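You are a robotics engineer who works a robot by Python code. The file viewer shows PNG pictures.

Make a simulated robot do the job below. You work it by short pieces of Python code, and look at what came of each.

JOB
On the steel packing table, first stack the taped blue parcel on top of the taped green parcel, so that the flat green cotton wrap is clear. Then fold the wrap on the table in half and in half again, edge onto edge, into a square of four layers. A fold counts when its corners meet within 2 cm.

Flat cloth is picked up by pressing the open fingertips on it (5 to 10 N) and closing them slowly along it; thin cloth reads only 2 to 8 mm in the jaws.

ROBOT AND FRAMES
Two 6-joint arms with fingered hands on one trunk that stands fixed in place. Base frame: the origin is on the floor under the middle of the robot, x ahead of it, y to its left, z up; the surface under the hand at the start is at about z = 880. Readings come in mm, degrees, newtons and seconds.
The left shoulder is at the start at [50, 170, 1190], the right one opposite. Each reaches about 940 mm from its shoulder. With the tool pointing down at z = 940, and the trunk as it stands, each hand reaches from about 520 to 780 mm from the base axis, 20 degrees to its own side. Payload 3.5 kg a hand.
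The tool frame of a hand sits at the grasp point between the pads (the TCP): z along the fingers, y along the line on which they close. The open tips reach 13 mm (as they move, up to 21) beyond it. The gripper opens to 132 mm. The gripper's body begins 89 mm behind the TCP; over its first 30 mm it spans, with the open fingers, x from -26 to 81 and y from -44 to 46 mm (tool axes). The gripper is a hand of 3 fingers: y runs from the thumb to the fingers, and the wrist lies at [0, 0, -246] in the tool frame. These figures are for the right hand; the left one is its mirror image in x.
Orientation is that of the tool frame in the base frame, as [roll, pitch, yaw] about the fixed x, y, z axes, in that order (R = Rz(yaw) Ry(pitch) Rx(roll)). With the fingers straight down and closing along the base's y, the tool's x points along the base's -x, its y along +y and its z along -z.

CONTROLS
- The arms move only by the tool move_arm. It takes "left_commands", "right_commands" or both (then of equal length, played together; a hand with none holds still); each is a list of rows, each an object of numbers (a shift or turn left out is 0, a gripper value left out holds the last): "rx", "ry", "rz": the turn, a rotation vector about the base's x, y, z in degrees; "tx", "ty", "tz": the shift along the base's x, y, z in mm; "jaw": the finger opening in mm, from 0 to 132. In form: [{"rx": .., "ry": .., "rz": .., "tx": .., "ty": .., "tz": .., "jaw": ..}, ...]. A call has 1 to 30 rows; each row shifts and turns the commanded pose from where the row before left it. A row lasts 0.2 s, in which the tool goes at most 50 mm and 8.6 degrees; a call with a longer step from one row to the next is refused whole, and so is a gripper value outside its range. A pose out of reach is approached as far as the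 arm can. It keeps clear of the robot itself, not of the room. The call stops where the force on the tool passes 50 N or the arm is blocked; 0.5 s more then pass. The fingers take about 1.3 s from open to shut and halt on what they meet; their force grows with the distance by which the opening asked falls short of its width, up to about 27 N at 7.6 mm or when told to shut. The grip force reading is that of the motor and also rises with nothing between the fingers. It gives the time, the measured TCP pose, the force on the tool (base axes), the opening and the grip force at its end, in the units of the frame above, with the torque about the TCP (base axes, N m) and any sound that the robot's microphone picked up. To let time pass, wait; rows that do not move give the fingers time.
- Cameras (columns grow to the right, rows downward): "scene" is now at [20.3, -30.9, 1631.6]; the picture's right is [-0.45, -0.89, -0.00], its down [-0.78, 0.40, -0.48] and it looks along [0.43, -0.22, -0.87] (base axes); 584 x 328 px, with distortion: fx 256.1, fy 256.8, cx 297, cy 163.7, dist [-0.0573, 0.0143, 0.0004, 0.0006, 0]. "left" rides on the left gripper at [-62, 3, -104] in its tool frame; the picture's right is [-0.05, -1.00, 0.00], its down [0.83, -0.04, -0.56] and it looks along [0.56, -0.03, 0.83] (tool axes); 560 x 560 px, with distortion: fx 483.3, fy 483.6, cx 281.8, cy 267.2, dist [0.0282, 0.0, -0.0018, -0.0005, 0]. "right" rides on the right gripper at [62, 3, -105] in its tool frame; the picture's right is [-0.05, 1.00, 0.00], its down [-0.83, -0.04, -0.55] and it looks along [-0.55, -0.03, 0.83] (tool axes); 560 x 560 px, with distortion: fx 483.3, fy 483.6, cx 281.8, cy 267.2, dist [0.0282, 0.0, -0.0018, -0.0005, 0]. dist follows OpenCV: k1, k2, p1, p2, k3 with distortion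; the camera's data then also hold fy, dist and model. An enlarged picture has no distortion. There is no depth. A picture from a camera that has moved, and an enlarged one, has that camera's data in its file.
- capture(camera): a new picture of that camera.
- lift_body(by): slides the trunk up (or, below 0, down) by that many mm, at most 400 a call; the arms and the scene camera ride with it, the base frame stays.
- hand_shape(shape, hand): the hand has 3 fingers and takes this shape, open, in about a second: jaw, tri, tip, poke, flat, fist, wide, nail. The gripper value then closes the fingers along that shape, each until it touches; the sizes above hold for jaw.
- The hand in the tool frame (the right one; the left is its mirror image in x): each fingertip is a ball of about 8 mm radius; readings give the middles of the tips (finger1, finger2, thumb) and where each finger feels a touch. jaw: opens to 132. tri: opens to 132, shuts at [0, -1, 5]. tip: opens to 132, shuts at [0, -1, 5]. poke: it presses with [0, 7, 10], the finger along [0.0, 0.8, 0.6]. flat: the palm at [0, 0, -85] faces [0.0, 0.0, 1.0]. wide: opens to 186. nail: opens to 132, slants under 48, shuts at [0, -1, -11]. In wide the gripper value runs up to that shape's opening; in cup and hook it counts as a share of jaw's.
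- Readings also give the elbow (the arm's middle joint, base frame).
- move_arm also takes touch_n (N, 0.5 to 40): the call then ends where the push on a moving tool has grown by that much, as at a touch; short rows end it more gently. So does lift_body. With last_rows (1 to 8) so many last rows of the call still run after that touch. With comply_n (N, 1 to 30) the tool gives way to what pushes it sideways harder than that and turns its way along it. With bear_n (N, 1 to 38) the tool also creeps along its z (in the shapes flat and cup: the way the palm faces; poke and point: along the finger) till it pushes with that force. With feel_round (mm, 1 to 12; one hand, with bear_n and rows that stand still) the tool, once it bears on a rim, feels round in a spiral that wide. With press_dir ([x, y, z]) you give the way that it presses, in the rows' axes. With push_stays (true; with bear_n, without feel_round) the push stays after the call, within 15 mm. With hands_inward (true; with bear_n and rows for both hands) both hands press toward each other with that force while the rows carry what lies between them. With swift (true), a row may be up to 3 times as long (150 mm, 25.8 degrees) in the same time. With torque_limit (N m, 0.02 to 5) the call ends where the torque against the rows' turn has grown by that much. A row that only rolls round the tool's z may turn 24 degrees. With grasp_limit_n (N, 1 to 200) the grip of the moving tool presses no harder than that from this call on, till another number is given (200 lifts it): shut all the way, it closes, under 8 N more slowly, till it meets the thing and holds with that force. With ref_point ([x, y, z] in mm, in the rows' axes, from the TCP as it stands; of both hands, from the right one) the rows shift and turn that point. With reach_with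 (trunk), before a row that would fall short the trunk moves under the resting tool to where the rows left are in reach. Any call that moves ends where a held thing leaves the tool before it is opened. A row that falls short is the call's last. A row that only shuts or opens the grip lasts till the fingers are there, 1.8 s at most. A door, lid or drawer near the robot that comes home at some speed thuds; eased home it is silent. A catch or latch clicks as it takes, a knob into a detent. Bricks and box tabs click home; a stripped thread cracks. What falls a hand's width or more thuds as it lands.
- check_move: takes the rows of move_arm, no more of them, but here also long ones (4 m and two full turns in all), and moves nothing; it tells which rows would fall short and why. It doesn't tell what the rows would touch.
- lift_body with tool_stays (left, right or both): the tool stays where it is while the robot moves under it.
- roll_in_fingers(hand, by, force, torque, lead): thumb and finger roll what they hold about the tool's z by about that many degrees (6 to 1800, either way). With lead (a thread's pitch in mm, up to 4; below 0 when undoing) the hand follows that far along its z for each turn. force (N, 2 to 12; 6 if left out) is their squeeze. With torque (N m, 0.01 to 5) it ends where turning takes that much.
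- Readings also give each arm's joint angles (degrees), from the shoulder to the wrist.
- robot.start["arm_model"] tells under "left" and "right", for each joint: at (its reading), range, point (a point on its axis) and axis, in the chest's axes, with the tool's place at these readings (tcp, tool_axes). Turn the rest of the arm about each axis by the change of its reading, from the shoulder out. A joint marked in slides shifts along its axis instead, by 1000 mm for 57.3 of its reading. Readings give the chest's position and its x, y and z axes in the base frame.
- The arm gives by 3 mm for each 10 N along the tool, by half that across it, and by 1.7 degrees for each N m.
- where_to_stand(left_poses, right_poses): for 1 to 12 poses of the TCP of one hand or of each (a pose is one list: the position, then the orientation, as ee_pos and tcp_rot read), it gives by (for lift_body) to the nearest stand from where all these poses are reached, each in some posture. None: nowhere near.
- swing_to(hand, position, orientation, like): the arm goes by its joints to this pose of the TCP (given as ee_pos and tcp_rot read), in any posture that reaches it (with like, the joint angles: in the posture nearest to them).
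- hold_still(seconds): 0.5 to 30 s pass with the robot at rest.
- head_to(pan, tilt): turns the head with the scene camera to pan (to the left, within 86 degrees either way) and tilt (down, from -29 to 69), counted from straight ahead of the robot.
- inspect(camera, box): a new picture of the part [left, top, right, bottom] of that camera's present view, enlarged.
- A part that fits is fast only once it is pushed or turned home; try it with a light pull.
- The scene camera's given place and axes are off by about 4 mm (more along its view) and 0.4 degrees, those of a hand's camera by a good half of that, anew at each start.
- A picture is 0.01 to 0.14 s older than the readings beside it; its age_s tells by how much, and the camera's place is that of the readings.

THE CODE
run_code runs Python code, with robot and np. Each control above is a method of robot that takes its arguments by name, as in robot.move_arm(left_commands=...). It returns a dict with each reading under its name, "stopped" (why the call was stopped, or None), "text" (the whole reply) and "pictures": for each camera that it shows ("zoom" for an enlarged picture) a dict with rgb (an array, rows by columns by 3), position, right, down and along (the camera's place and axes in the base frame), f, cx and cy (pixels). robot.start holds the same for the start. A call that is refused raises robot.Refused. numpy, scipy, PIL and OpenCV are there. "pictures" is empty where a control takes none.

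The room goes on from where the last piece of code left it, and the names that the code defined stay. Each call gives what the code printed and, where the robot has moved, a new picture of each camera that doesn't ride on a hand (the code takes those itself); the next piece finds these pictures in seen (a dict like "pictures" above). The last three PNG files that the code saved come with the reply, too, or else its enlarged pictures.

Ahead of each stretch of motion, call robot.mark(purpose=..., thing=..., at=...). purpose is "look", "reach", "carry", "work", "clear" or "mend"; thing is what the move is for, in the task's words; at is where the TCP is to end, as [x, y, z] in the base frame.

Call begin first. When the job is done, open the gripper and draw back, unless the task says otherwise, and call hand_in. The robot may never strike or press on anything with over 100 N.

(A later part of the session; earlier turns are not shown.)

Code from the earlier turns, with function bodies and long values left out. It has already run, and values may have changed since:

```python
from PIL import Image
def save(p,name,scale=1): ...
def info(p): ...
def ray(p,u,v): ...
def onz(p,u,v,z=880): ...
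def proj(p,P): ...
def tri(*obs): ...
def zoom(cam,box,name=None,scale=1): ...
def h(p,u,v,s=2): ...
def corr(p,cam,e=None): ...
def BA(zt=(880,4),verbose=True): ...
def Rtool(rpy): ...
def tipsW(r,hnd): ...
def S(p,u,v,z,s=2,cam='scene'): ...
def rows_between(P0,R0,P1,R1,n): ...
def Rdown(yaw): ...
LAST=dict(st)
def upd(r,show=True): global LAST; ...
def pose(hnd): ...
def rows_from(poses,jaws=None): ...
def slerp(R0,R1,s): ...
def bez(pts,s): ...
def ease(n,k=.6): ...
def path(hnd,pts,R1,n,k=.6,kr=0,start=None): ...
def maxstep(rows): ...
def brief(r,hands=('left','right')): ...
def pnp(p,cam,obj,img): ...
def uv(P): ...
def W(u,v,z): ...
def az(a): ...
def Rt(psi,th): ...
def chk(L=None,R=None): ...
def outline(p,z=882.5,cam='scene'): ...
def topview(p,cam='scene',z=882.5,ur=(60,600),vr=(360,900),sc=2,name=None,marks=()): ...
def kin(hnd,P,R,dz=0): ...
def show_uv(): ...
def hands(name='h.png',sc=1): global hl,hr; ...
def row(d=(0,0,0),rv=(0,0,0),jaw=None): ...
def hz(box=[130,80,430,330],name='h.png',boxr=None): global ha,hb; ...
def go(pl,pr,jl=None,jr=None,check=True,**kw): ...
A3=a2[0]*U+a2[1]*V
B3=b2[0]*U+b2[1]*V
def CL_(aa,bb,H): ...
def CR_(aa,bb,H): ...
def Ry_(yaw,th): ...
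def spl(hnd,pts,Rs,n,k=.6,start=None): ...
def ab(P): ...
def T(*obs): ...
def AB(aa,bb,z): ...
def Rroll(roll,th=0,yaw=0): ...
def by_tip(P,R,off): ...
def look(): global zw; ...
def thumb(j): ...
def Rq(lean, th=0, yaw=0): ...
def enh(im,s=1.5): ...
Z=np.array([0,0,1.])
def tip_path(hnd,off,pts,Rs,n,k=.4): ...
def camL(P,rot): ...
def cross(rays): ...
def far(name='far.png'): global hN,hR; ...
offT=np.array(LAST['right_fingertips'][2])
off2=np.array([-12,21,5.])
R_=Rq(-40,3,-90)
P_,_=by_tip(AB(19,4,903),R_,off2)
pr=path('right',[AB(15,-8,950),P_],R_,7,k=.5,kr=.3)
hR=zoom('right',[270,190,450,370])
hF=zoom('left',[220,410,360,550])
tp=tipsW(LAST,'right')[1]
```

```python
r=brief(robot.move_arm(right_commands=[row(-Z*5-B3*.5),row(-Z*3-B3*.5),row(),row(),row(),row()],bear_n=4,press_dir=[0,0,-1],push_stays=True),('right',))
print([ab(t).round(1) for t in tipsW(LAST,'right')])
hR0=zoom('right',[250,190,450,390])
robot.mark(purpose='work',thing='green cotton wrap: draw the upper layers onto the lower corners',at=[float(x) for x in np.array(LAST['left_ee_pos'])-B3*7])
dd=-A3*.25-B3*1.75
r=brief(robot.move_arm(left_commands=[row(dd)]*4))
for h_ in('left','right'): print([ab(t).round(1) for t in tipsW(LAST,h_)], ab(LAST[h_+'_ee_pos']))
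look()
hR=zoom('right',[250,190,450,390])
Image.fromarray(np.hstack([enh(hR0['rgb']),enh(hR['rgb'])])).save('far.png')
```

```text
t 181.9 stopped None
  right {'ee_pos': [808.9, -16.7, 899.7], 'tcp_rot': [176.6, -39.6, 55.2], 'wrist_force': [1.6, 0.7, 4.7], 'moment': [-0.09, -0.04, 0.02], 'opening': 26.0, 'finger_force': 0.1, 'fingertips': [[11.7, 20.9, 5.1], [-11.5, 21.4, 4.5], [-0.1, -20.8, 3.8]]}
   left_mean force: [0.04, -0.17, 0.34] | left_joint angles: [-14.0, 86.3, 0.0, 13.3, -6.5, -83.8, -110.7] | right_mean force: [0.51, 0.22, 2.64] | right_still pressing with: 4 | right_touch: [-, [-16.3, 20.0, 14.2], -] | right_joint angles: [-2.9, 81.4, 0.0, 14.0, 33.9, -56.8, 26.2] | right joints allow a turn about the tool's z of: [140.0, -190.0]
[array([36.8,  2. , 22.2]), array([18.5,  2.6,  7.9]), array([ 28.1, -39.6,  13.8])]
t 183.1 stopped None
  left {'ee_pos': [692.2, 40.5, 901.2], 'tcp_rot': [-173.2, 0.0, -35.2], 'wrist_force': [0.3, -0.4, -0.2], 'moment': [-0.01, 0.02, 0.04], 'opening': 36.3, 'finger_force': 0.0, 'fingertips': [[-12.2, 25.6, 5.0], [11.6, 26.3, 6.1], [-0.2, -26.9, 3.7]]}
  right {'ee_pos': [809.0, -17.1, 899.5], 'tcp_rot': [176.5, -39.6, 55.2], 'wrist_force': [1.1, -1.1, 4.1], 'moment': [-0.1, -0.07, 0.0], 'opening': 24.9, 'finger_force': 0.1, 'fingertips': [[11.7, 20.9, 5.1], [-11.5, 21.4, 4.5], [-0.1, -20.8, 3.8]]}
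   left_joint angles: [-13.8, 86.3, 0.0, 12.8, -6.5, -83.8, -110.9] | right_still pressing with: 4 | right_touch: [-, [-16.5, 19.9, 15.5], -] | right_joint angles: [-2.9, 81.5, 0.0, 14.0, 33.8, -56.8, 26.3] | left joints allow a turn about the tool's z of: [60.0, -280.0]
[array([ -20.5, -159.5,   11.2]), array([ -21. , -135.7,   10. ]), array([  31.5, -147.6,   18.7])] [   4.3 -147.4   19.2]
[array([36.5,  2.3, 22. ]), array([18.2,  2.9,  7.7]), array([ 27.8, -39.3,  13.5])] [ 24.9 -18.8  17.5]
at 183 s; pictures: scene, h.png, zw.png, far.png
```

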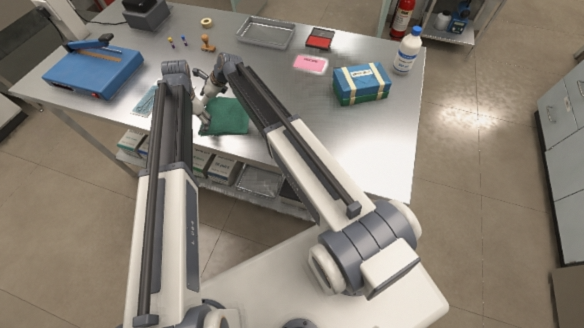

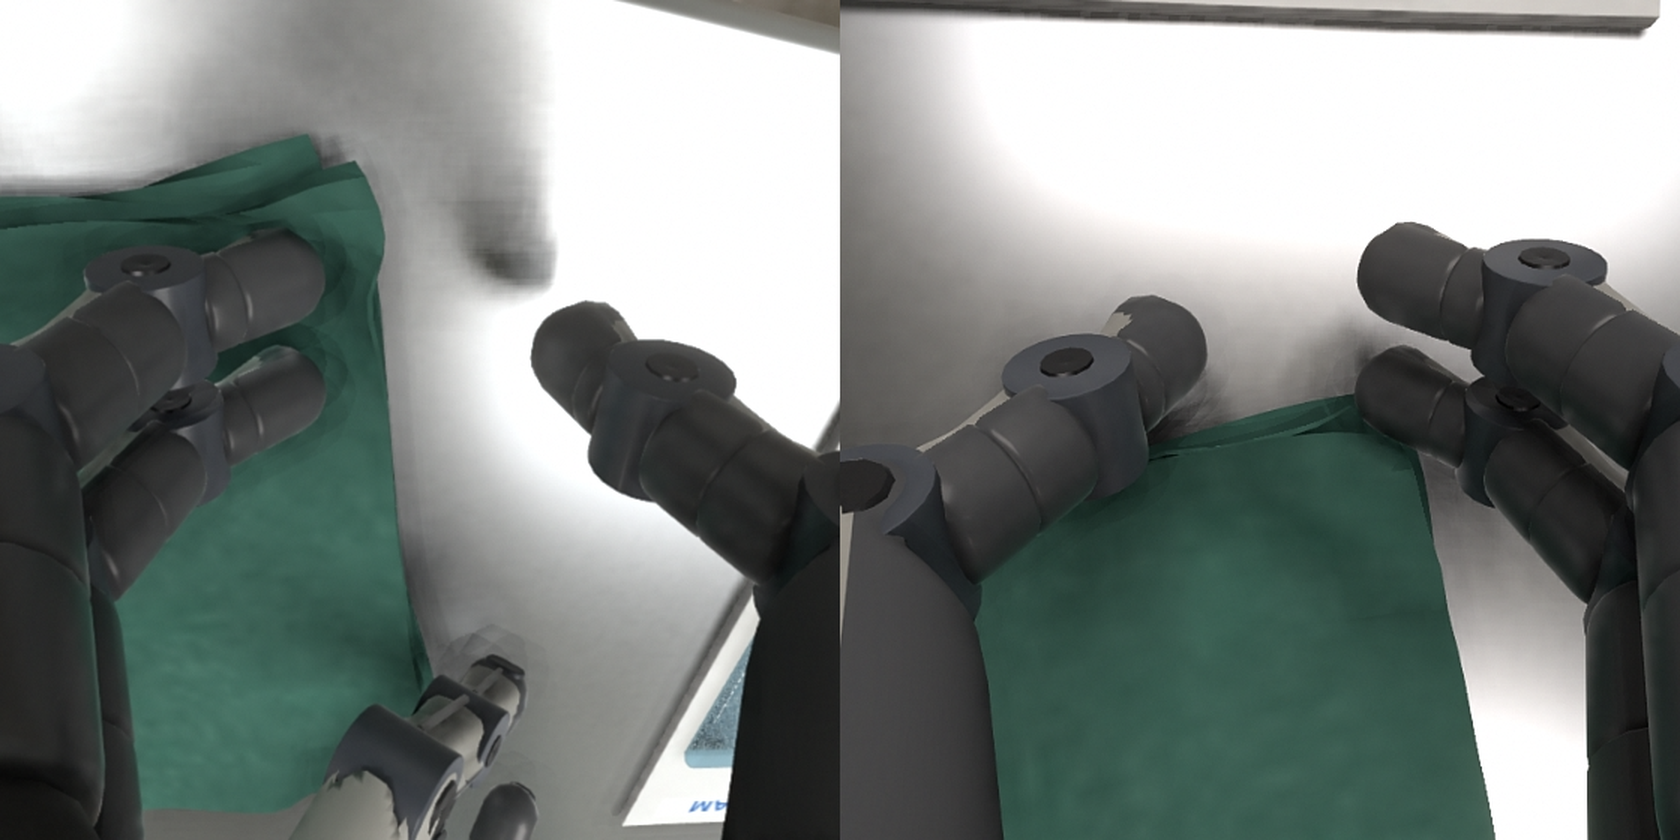

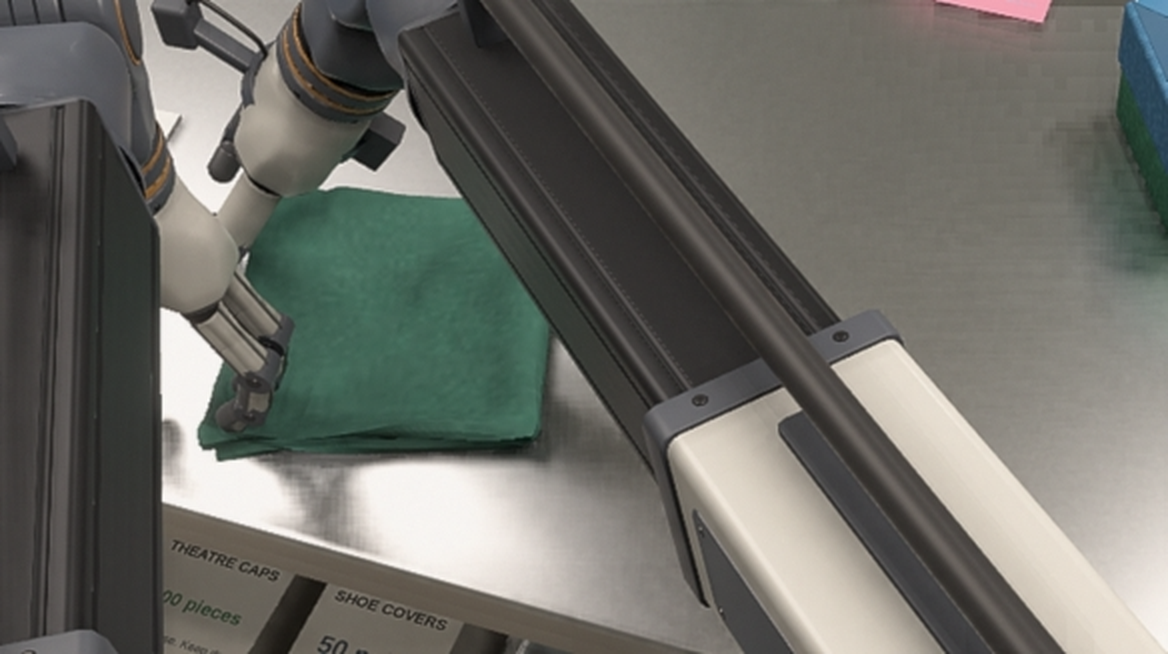

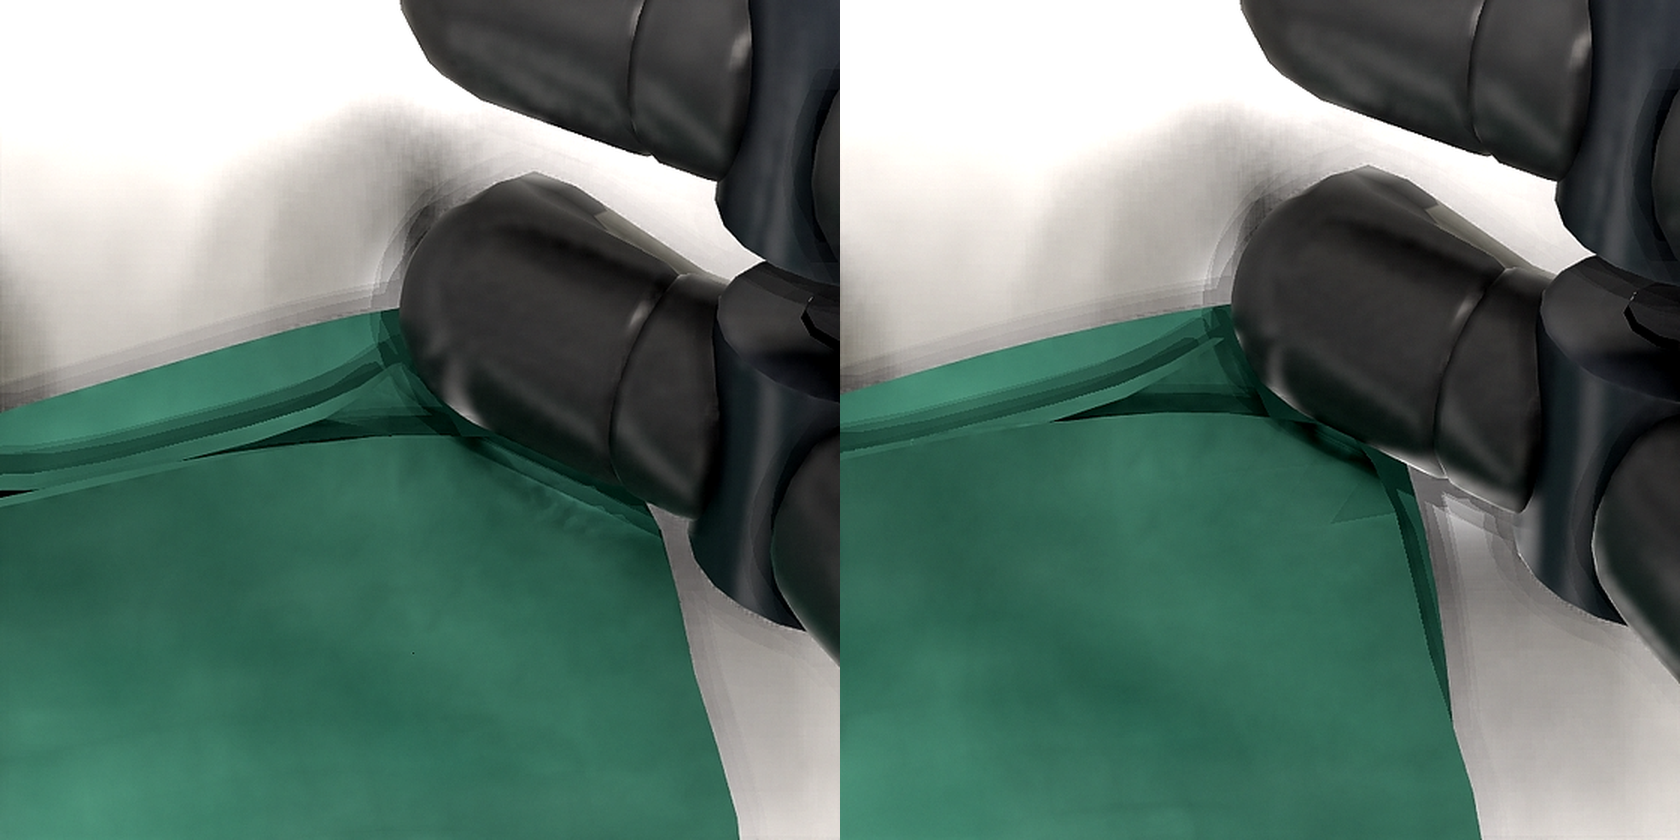

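```python
pr=path('right',[AB(25,-18,935),AB(-15,5,960)],Rq(-22,8,-80),10,k=.4,kr=.3)
pl0=path('left',[AB(5,-148,935),AB(48,-180,960)],Rq(8,8,-180),8,k=.4,kr=.3)
pl=[pl0[0]]*2+pl0
print([kin('right',*p) for p in pr]); print([kin('left',*p) for p in pl])
robot.mark(purpose='clear',thing='green cotton wrap',at=[float(x) for x in pl[-1][0]])
r=go(pl,pr,[None]*5+[48,60,72]+[None]*2,[None]*3+[38,50,62,72]+[None]*3)
for h_ in('left','right'): print([ab(t).round(1) for t in tipsW(LAST,h_)], ab(LAST[h_+'_ee_pos']))
look()
z2=zoom('scene',[195,90,265,138],'z2.png',2)
```

```text
[(666, 57), (666, 58), (667, 59), (669, 60), (670, 61), (671, 63), (672, 65), (674, 66), (675, 67), (676, 69), (676, 70)]
[(645, 84), (645, 84), (645, 84), (644, 84), (642, 84), (640, 85), (638, 86), (636, 86), (634, 87), (633, 88), (633, 89)]
[(np.float64(13.21070337834608), np.float64(2.397169092258083)), (np.float64(9.66857592471078), np.float64(2.4483861937869134))]
t 185.6 stopped None
  left {'ee_pos': [691.3, 93.9, 962.2], 'tcp_rot': [172.5, -7.8, -34.3], 'wrist_force': [0.6, 0.1, -0.7], 'moment': [0.02, -0.01, 0.04], 'opening': 70.5, 'finger_force': 0.1, 'fingertips': [[-12.2, 42.7, 4.4], [11.7, 43.5, 5.2], [0.5, -44.8, 4.1]]}
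  right {'ee_pos': [803.0, -63.8, 959.8], 'tcp_rot': [168.3, -20.3, 65.0], 'wrist_force': [-0.2, -0.1, -0.3], 'moment': [0.0, -0.01, 0.0], 'opening': 71.5, 'finger_force': 0.1, 'fingertips': [[12.3, 43.6, 5.0], [-12.4, 42.9, 5.1], [-0.3, -45.0, 4.0]]}
   left_joint angles: [-2.8, 91.4, 0.0, 12.1, 10.6, -88.6, -122.0] | right_joint angles: [-4.4, 89.8, 0.0, 14.6, 12.1, -69.6, 29.2] | left joints allow a turn about the tool's z of: [50.0, -290.0] | right joints allow a turn about the tool's z of: [140.0, -200.0]
left [551.5 427.3 962.2] tips [array([507.1, 422.8, 961.7]), array([510.4, 446.4, 964.3]), array([595. , 421.3, 952.4])]
right [517.3 617.5 959.8] tips [array([541.5, 655.3, 967.8]), array([519.5, 662.3, 959. ]), array([506.9, 575.3, 947.5])]
[array([   4.3, -190.5,   79.7]), array([   3.8, -166.7,   82.3]), array([  91.3, -177.9,   70.4])] [  47.4 -179.    80.2]
[array([ 1.1, 44.5, 85.8]), array([-21.7,  48. ,  77. ]), array([-20.3, -40. ,  65.5])] [-16.7   3.3  77.8]
at 186 s; pictures: scene, h.png, zw.png, z2.png
```

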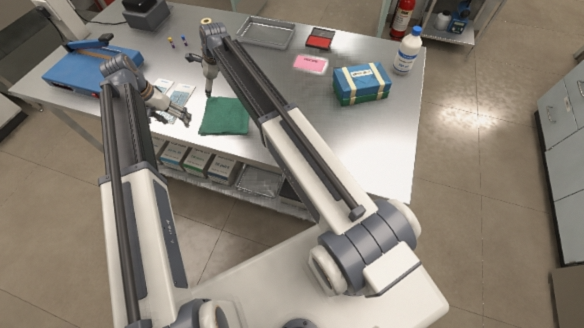

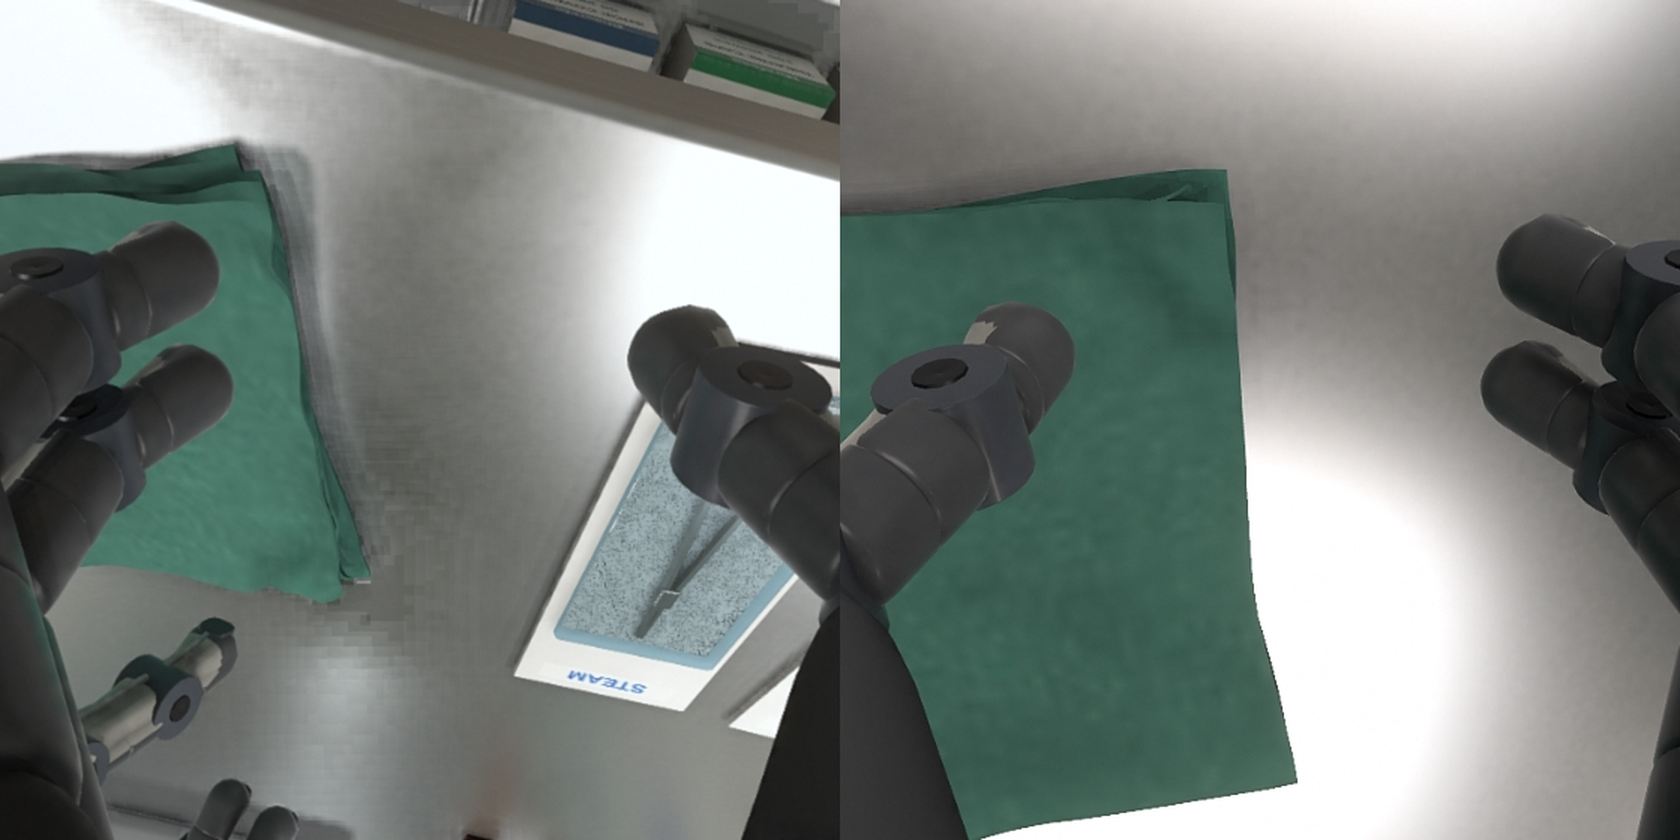

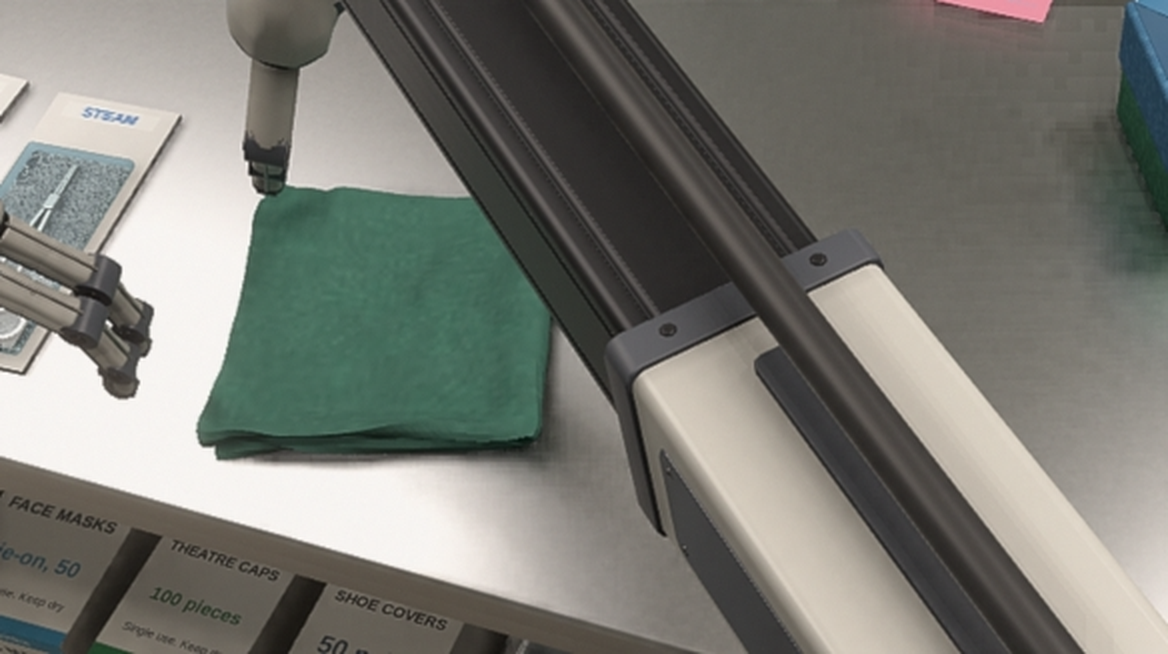

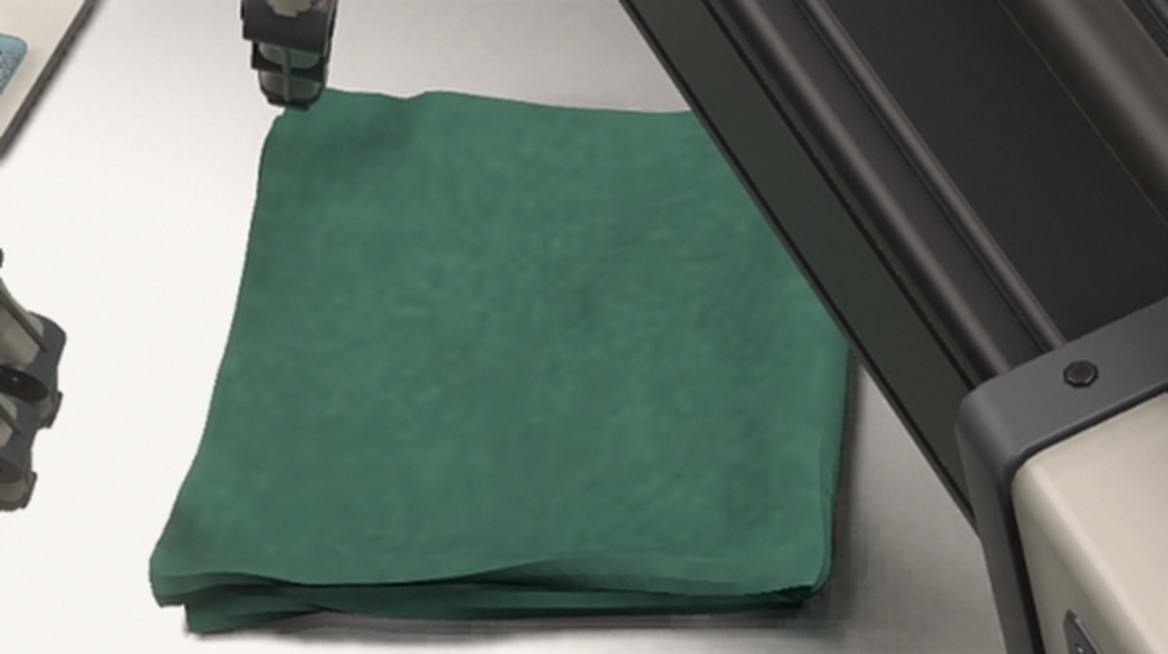

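```python
hN=zoom('left',[120,70,220,170]); hF=zoom('left',[180,335,270,425]); hR=zoom('right',[190,85,290,185]); zN=zoom('scene',[198,120,220,134])
Image.fromarray(np.hstack([enh(hF['rgb']),enh(hR['rgb'])])).save('far.png')
Image.fromarray(enh(hN['rgb'])).save('near.png'); save(zN,'zN.png',2)
```

```text
at 186 s; pictures: far.png, near.png, zN.png
```

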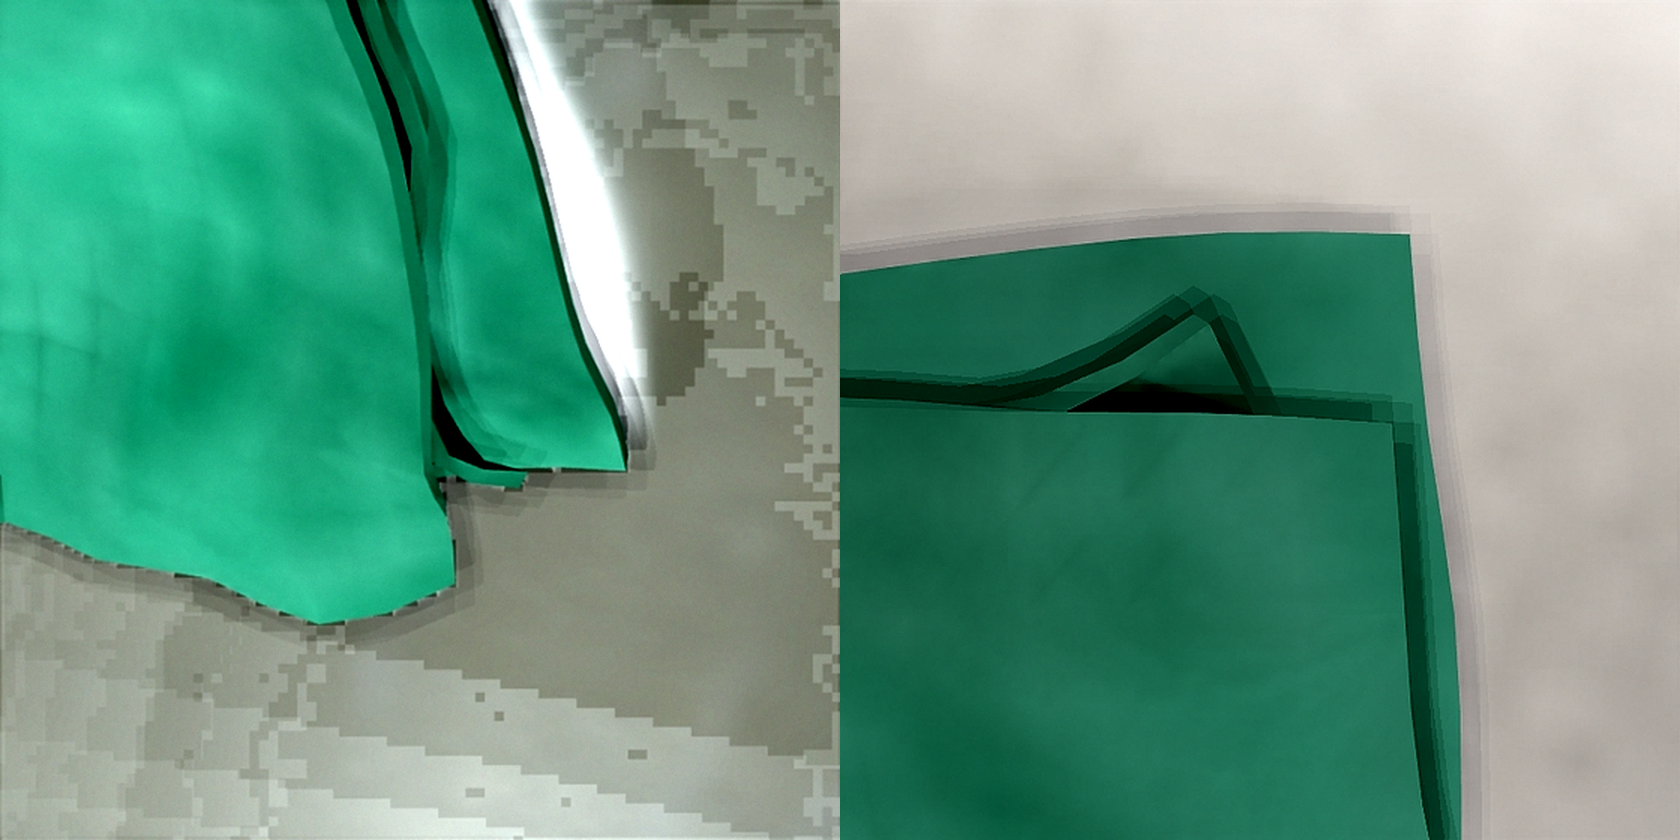

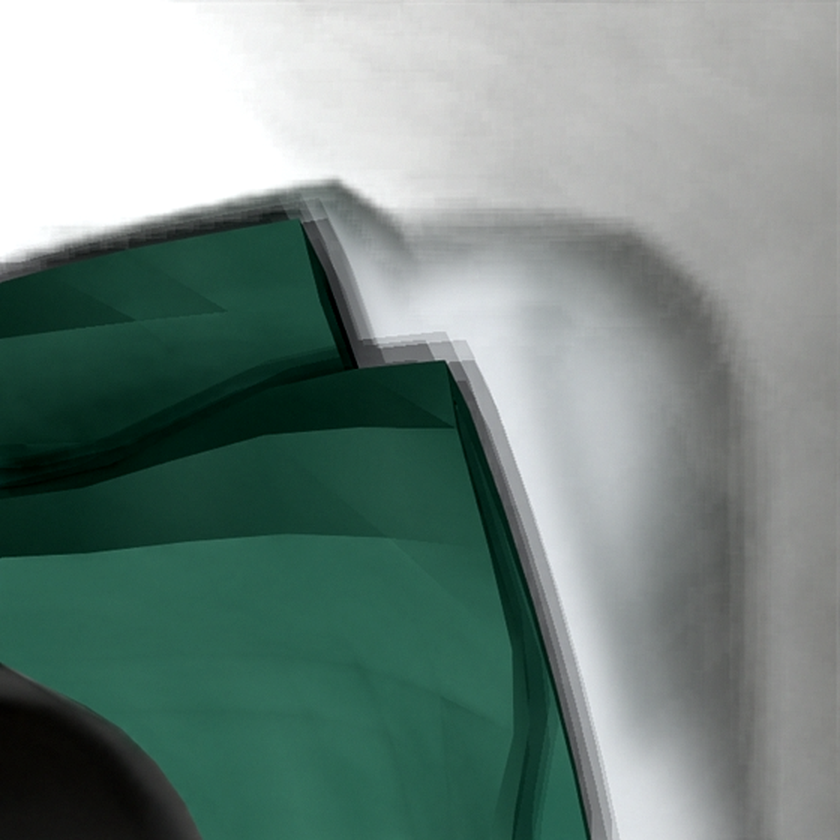

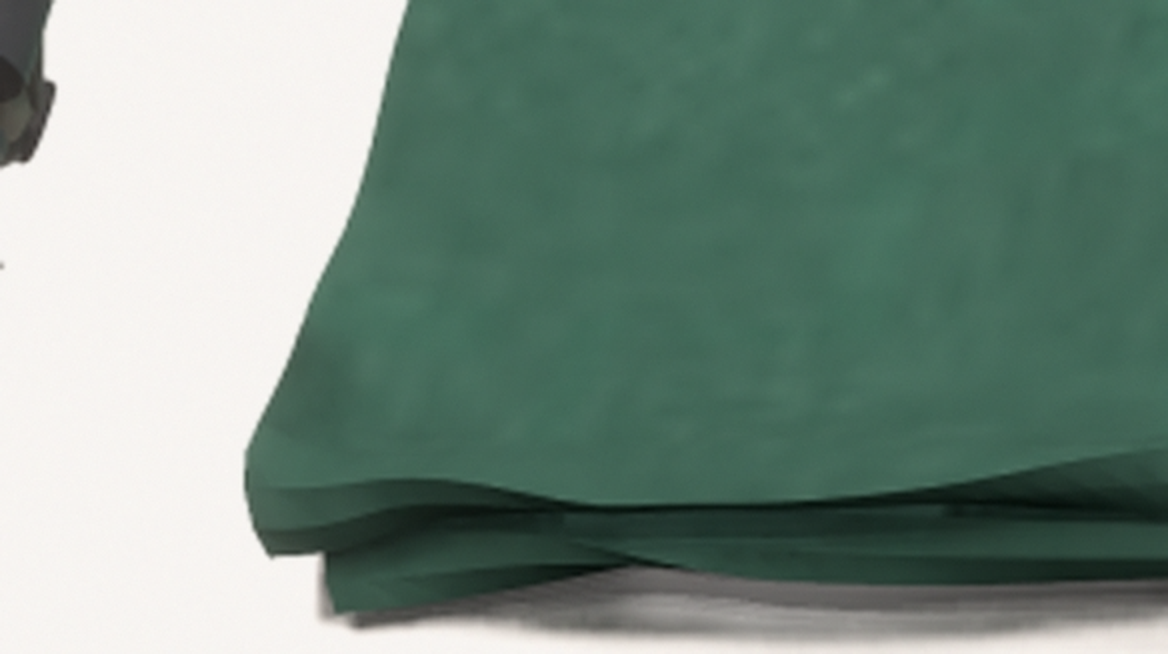

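```python
A_=T(('left',hF,627,471,1.5),('right',hR,1410-840,235,1.5))[0]; T_=T(('left',hF,524,482,1.5),('right',hR,1208-840,315,1.5))[0]
C_=T(('left',hF,455,584,1.5),('right',hR,1392-840,424,1.5))[0]
Ks=T(('left',hN,301,219,1.5),('scene',zN,336,612,2))[0]; Km=T(('left',hN,446,361,1.5),('scene',zN,270,557,2))[0]; Km2=T(('left',hN,455,428,1.5),('scene',zN,256,532,2))[0]
print('A',A_,'T',T_,'C',C_,'S',Ks,'K',Km,Km2)
n=np.linalg.norm
print('AC',n(A_-C_),'AT',n(A_-T_),'TC',n(T_-C_),'SK',n(Ks-Km2))
print('SA',n((A_-Ks)[:2]),'KC',n((C_-Km)[:2]),'KT',n((T_-Km)[:2]))
e=(A_-Ks)[:2]/n((A_-Ks)[:2]); pp=np.array([e[1],-e[0]])
for off in (13.5,17,19):
    D_=np.r_[A_[:2]-off*e-3*pp,A_[2]]
    print(off,D_.round(1),'AD',n(A_-D_).round(1),'CD',n(C_-D_).round(1),'TD',n(T_-D_).round(1))
```

```text
A [21.3  2.7 -0.2] T [16.3 -7.1  8.4] C [12.2  0.9 11.5] S [ -14.7 -178.1   -1.1] K [  -6.7 -174.3    3.6] [  -5.5 -172.7    6.6]
AC 14.88082033694264 AT 13.903308124927497 TC 9.47822808883664 SK 13.09450401870397
SA 184.3157972059837 KC 176.25234457195592 KT 168.83518453018974
13.5 [ 15.7 -10.   -0.2] AD 13.8 CD 16.3 TD 9.1
17 [ 15.  -13.4  -0.2] AD 17.3 CD 18.7 TD 10.8
19 [ 14.6 -15.4  -0.2] AD 19.2 CD 20.2 TD 12.1
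at 186 s; pictures: none, as the robot has not moved
```

```python
print('C tip alt',T(('left',hF,445,507,1.5),('right',hR,1392-840,424,1.5)))
pr=path('right',[np.array([770,-110,1020.]),np.array([640,-280,1040.])],Rq(-8,5,-60),11,k=.6,kr=.3)
pl=path('left',[np.array([675,115,1015.]),np.array([610,210,1040.])],Rq(6,6,-180),11,k=.6,kr=.3)
print([kin('right',*p) for p in pr]); print([kin('left',*p) for p in pl])
robot.mark(purpose='clear',thing='green cotton wrap',at=[640,-280,1040])
js=[None,85,100,115,130]+[None]*6
r=go(pl,pr,js,js)
zf=zoom('scene',[180,70,330,165],'zw.png',2); zp=zoom('scene',[280,15,430,115],'zp.png',2)
im=topview(zf,z=886,ur=(300,600),vr=(400,700),sc=3,name='tv.png')
```

```text
C tip alt (array([11.3,  1.3,  5.9]), [1.1, 1.1])
[(674, 70), (674, 71), (671, 73), (666, 75), (658, 78), (647, 80), (634, 83), (619, 85), (604, 87), (591, 89), (581, 91), (574, 92)]
[(633, 89), (631, 89), (629, 90), (624, 91), (619, 92), (612, 93), (604, 95), (595, 96), (586, 97), (578, 98), (571, 99), (566, 99)]
[(np.float64(20.714644106616248), np.float64(0.24551771799627928)), (np.float64(37.278771354985956), np.float64(2.713579652042772))]
t 188.1 stopped None
  left {'ee_pos': [610.8, 210.6, 1038.0], 'tcp_rot': [173.6, -6.2, -34.6], 'wrist_force': [0.0, 0.2, 0.1], 'moment': [-0.01, -0.01, -0.02], 'opening': 130.9, 'finger_force': 0.1, 'fingertips': [[-12.7, 73.0, 4.5], [12.1, 72.4, 5.1], [0.6, -74.2, 4.1]]}
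  right {'ee_pos': [645.0, -280.3, 1038.2], 'tcp_rot': [171.7, -4.5, 84.6], 'wrist_force': [-0.6, -0.1, -0.5], 'moment': [0.01, -0.02, -0.03], 'opening': 130.1, 'finger_force': 0.0, 'fingertips': [[11.8, 73.4, 6.7], [-11.8, 73.0, 5.7], [-0.2, -73.4, 4.5]]}
   left_joint angles: [8.1, 99.6, 0.0, 8.4, 9.0, -99.3, -131.4] | right_joint angles: [12.6, 99.3, 0.0, 9.1, 5.5, -91.5, -6.4] | left joints allow a turn about the tool's z of: [40.0, -300.0] | right joints allow a turn about the tool's z of: [170.0, -160.0]
left [ 578.3  288.  1038. ] tips [array([ 504.1,  287.8, 1040.3]), array([ 508.9,  312. , 1042.3]), array([ 650.8,  277.3, 1025.8])]
right [ 252.2  656.5 1038.2] tips [array([ 307.5,  706.4, 1043.1]), array([ 288.8,  720.9, 1042.2]), array([ 207.5,  600. , 1023.2])]
at 188 s; pictures: scene, zw.png, zp.png, tv.png
```

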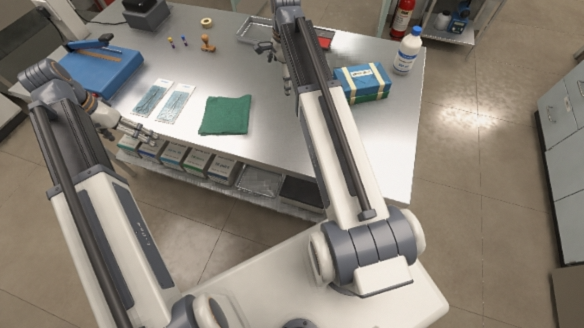

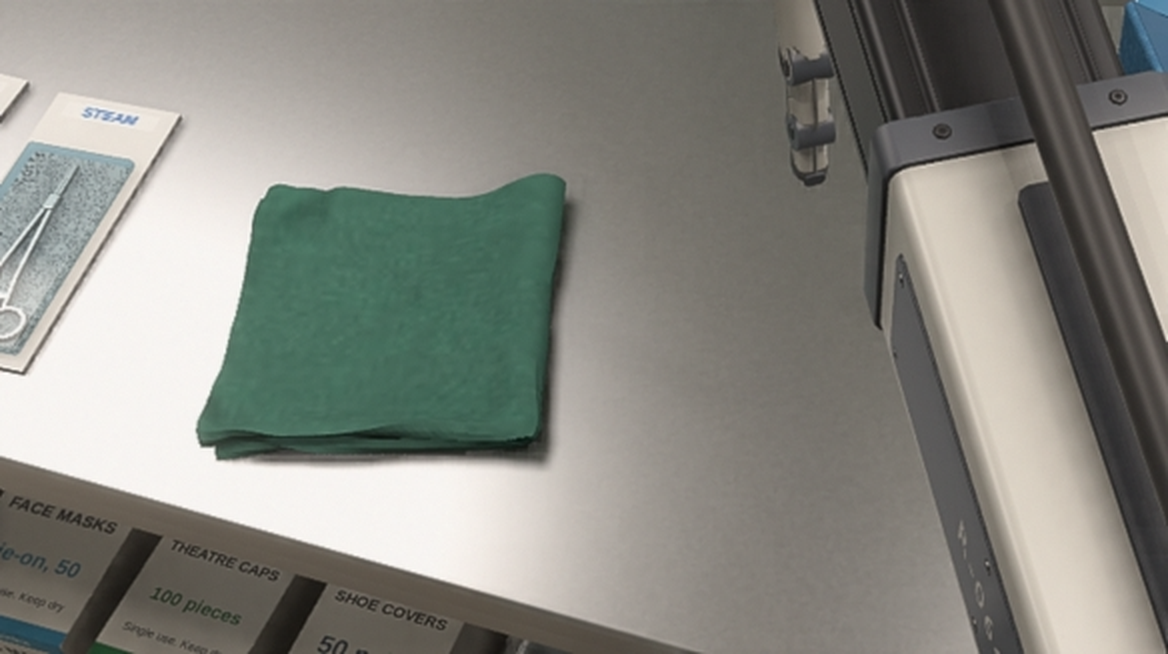

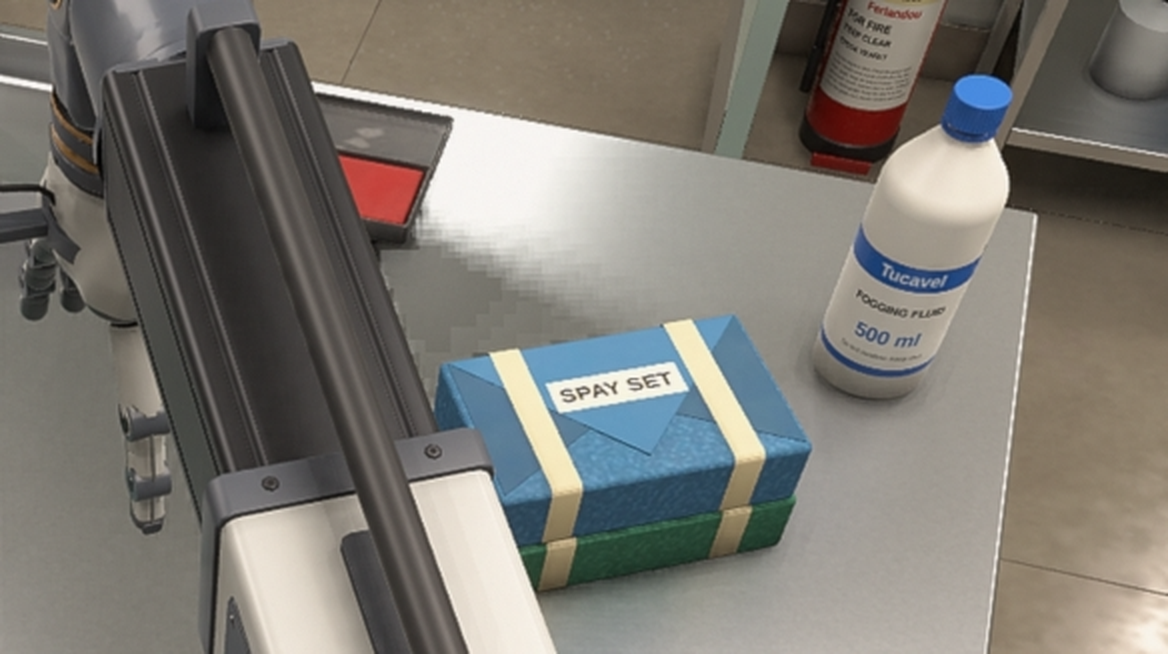

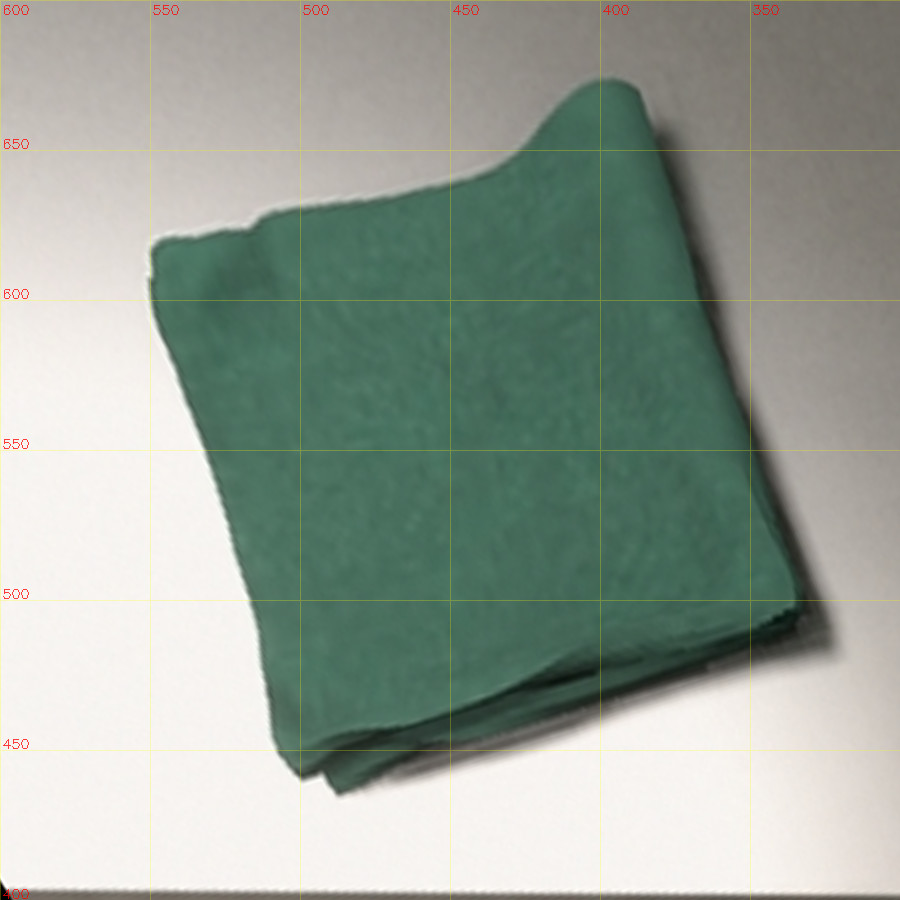

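```python
look()
z3=zoom('scene',[232,86,262,106],'z3.png',2)
print(LAST['t'])
```

```text
188.1
at 188 s; pictures: h.png, zw.png, z3.png
```

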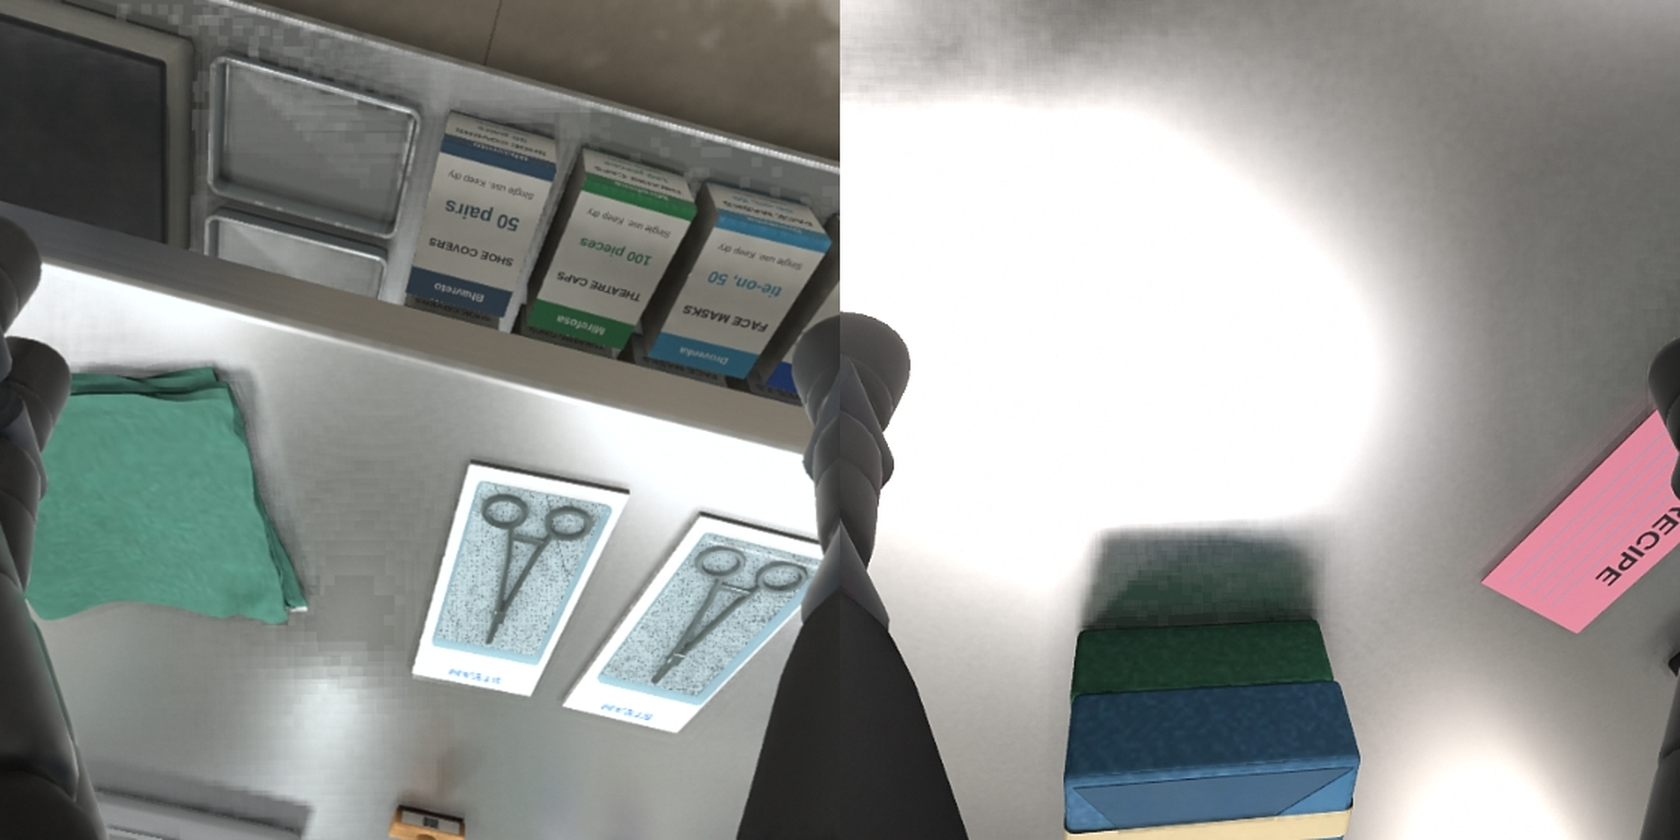

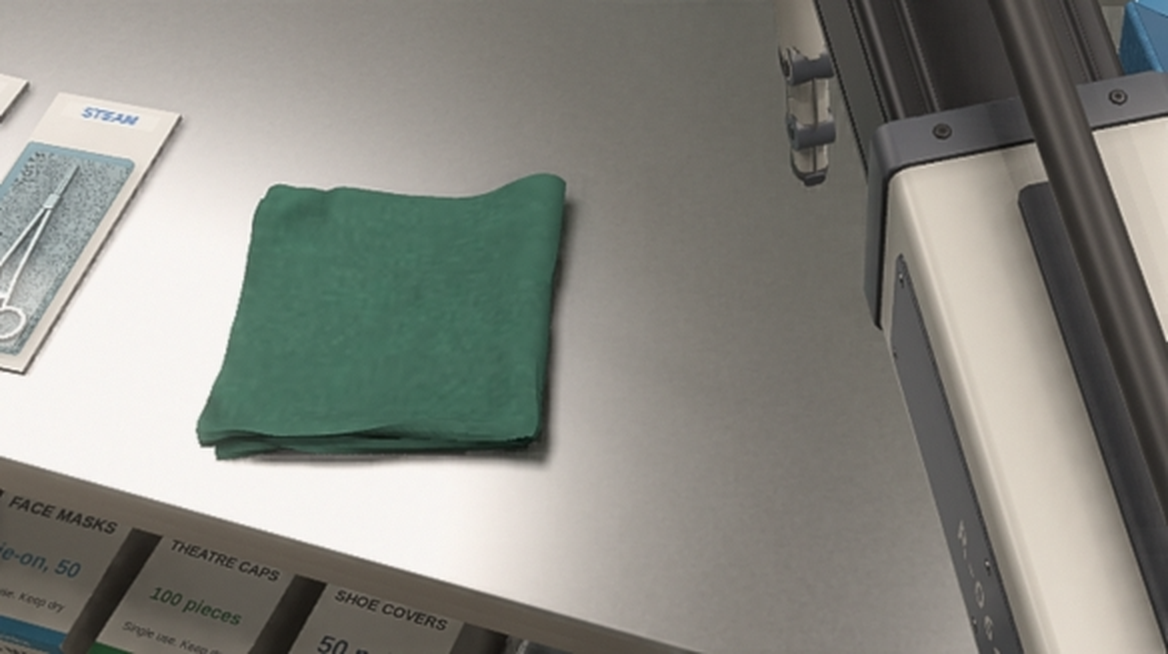

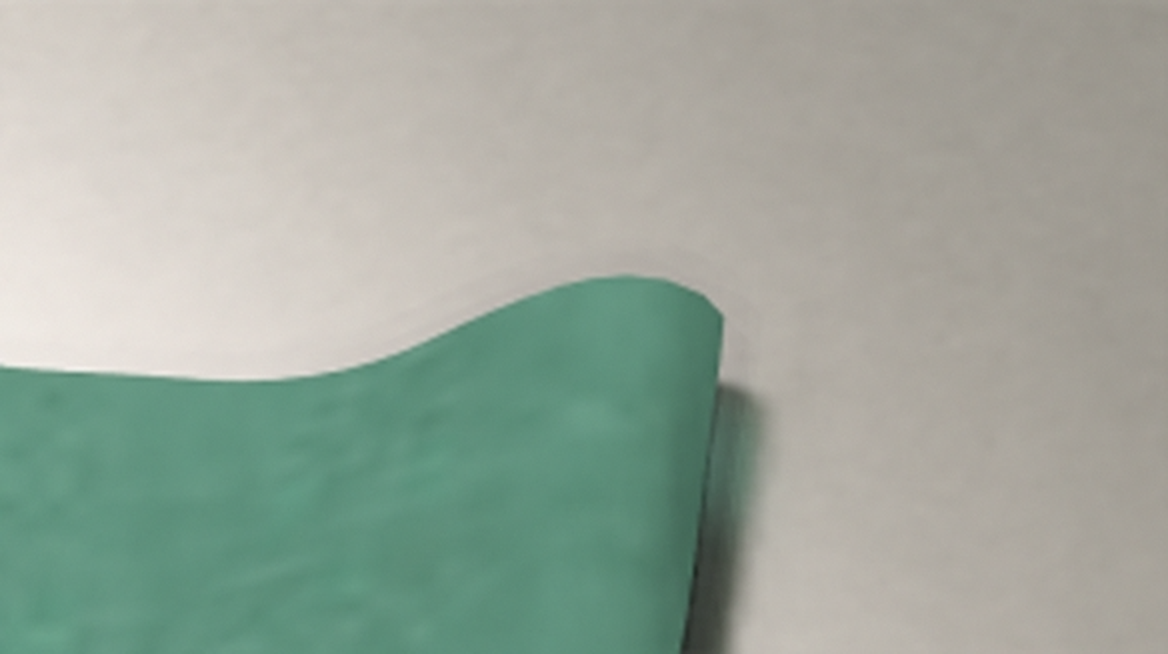

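Request:
hand_in()

```text
Handed in.
```

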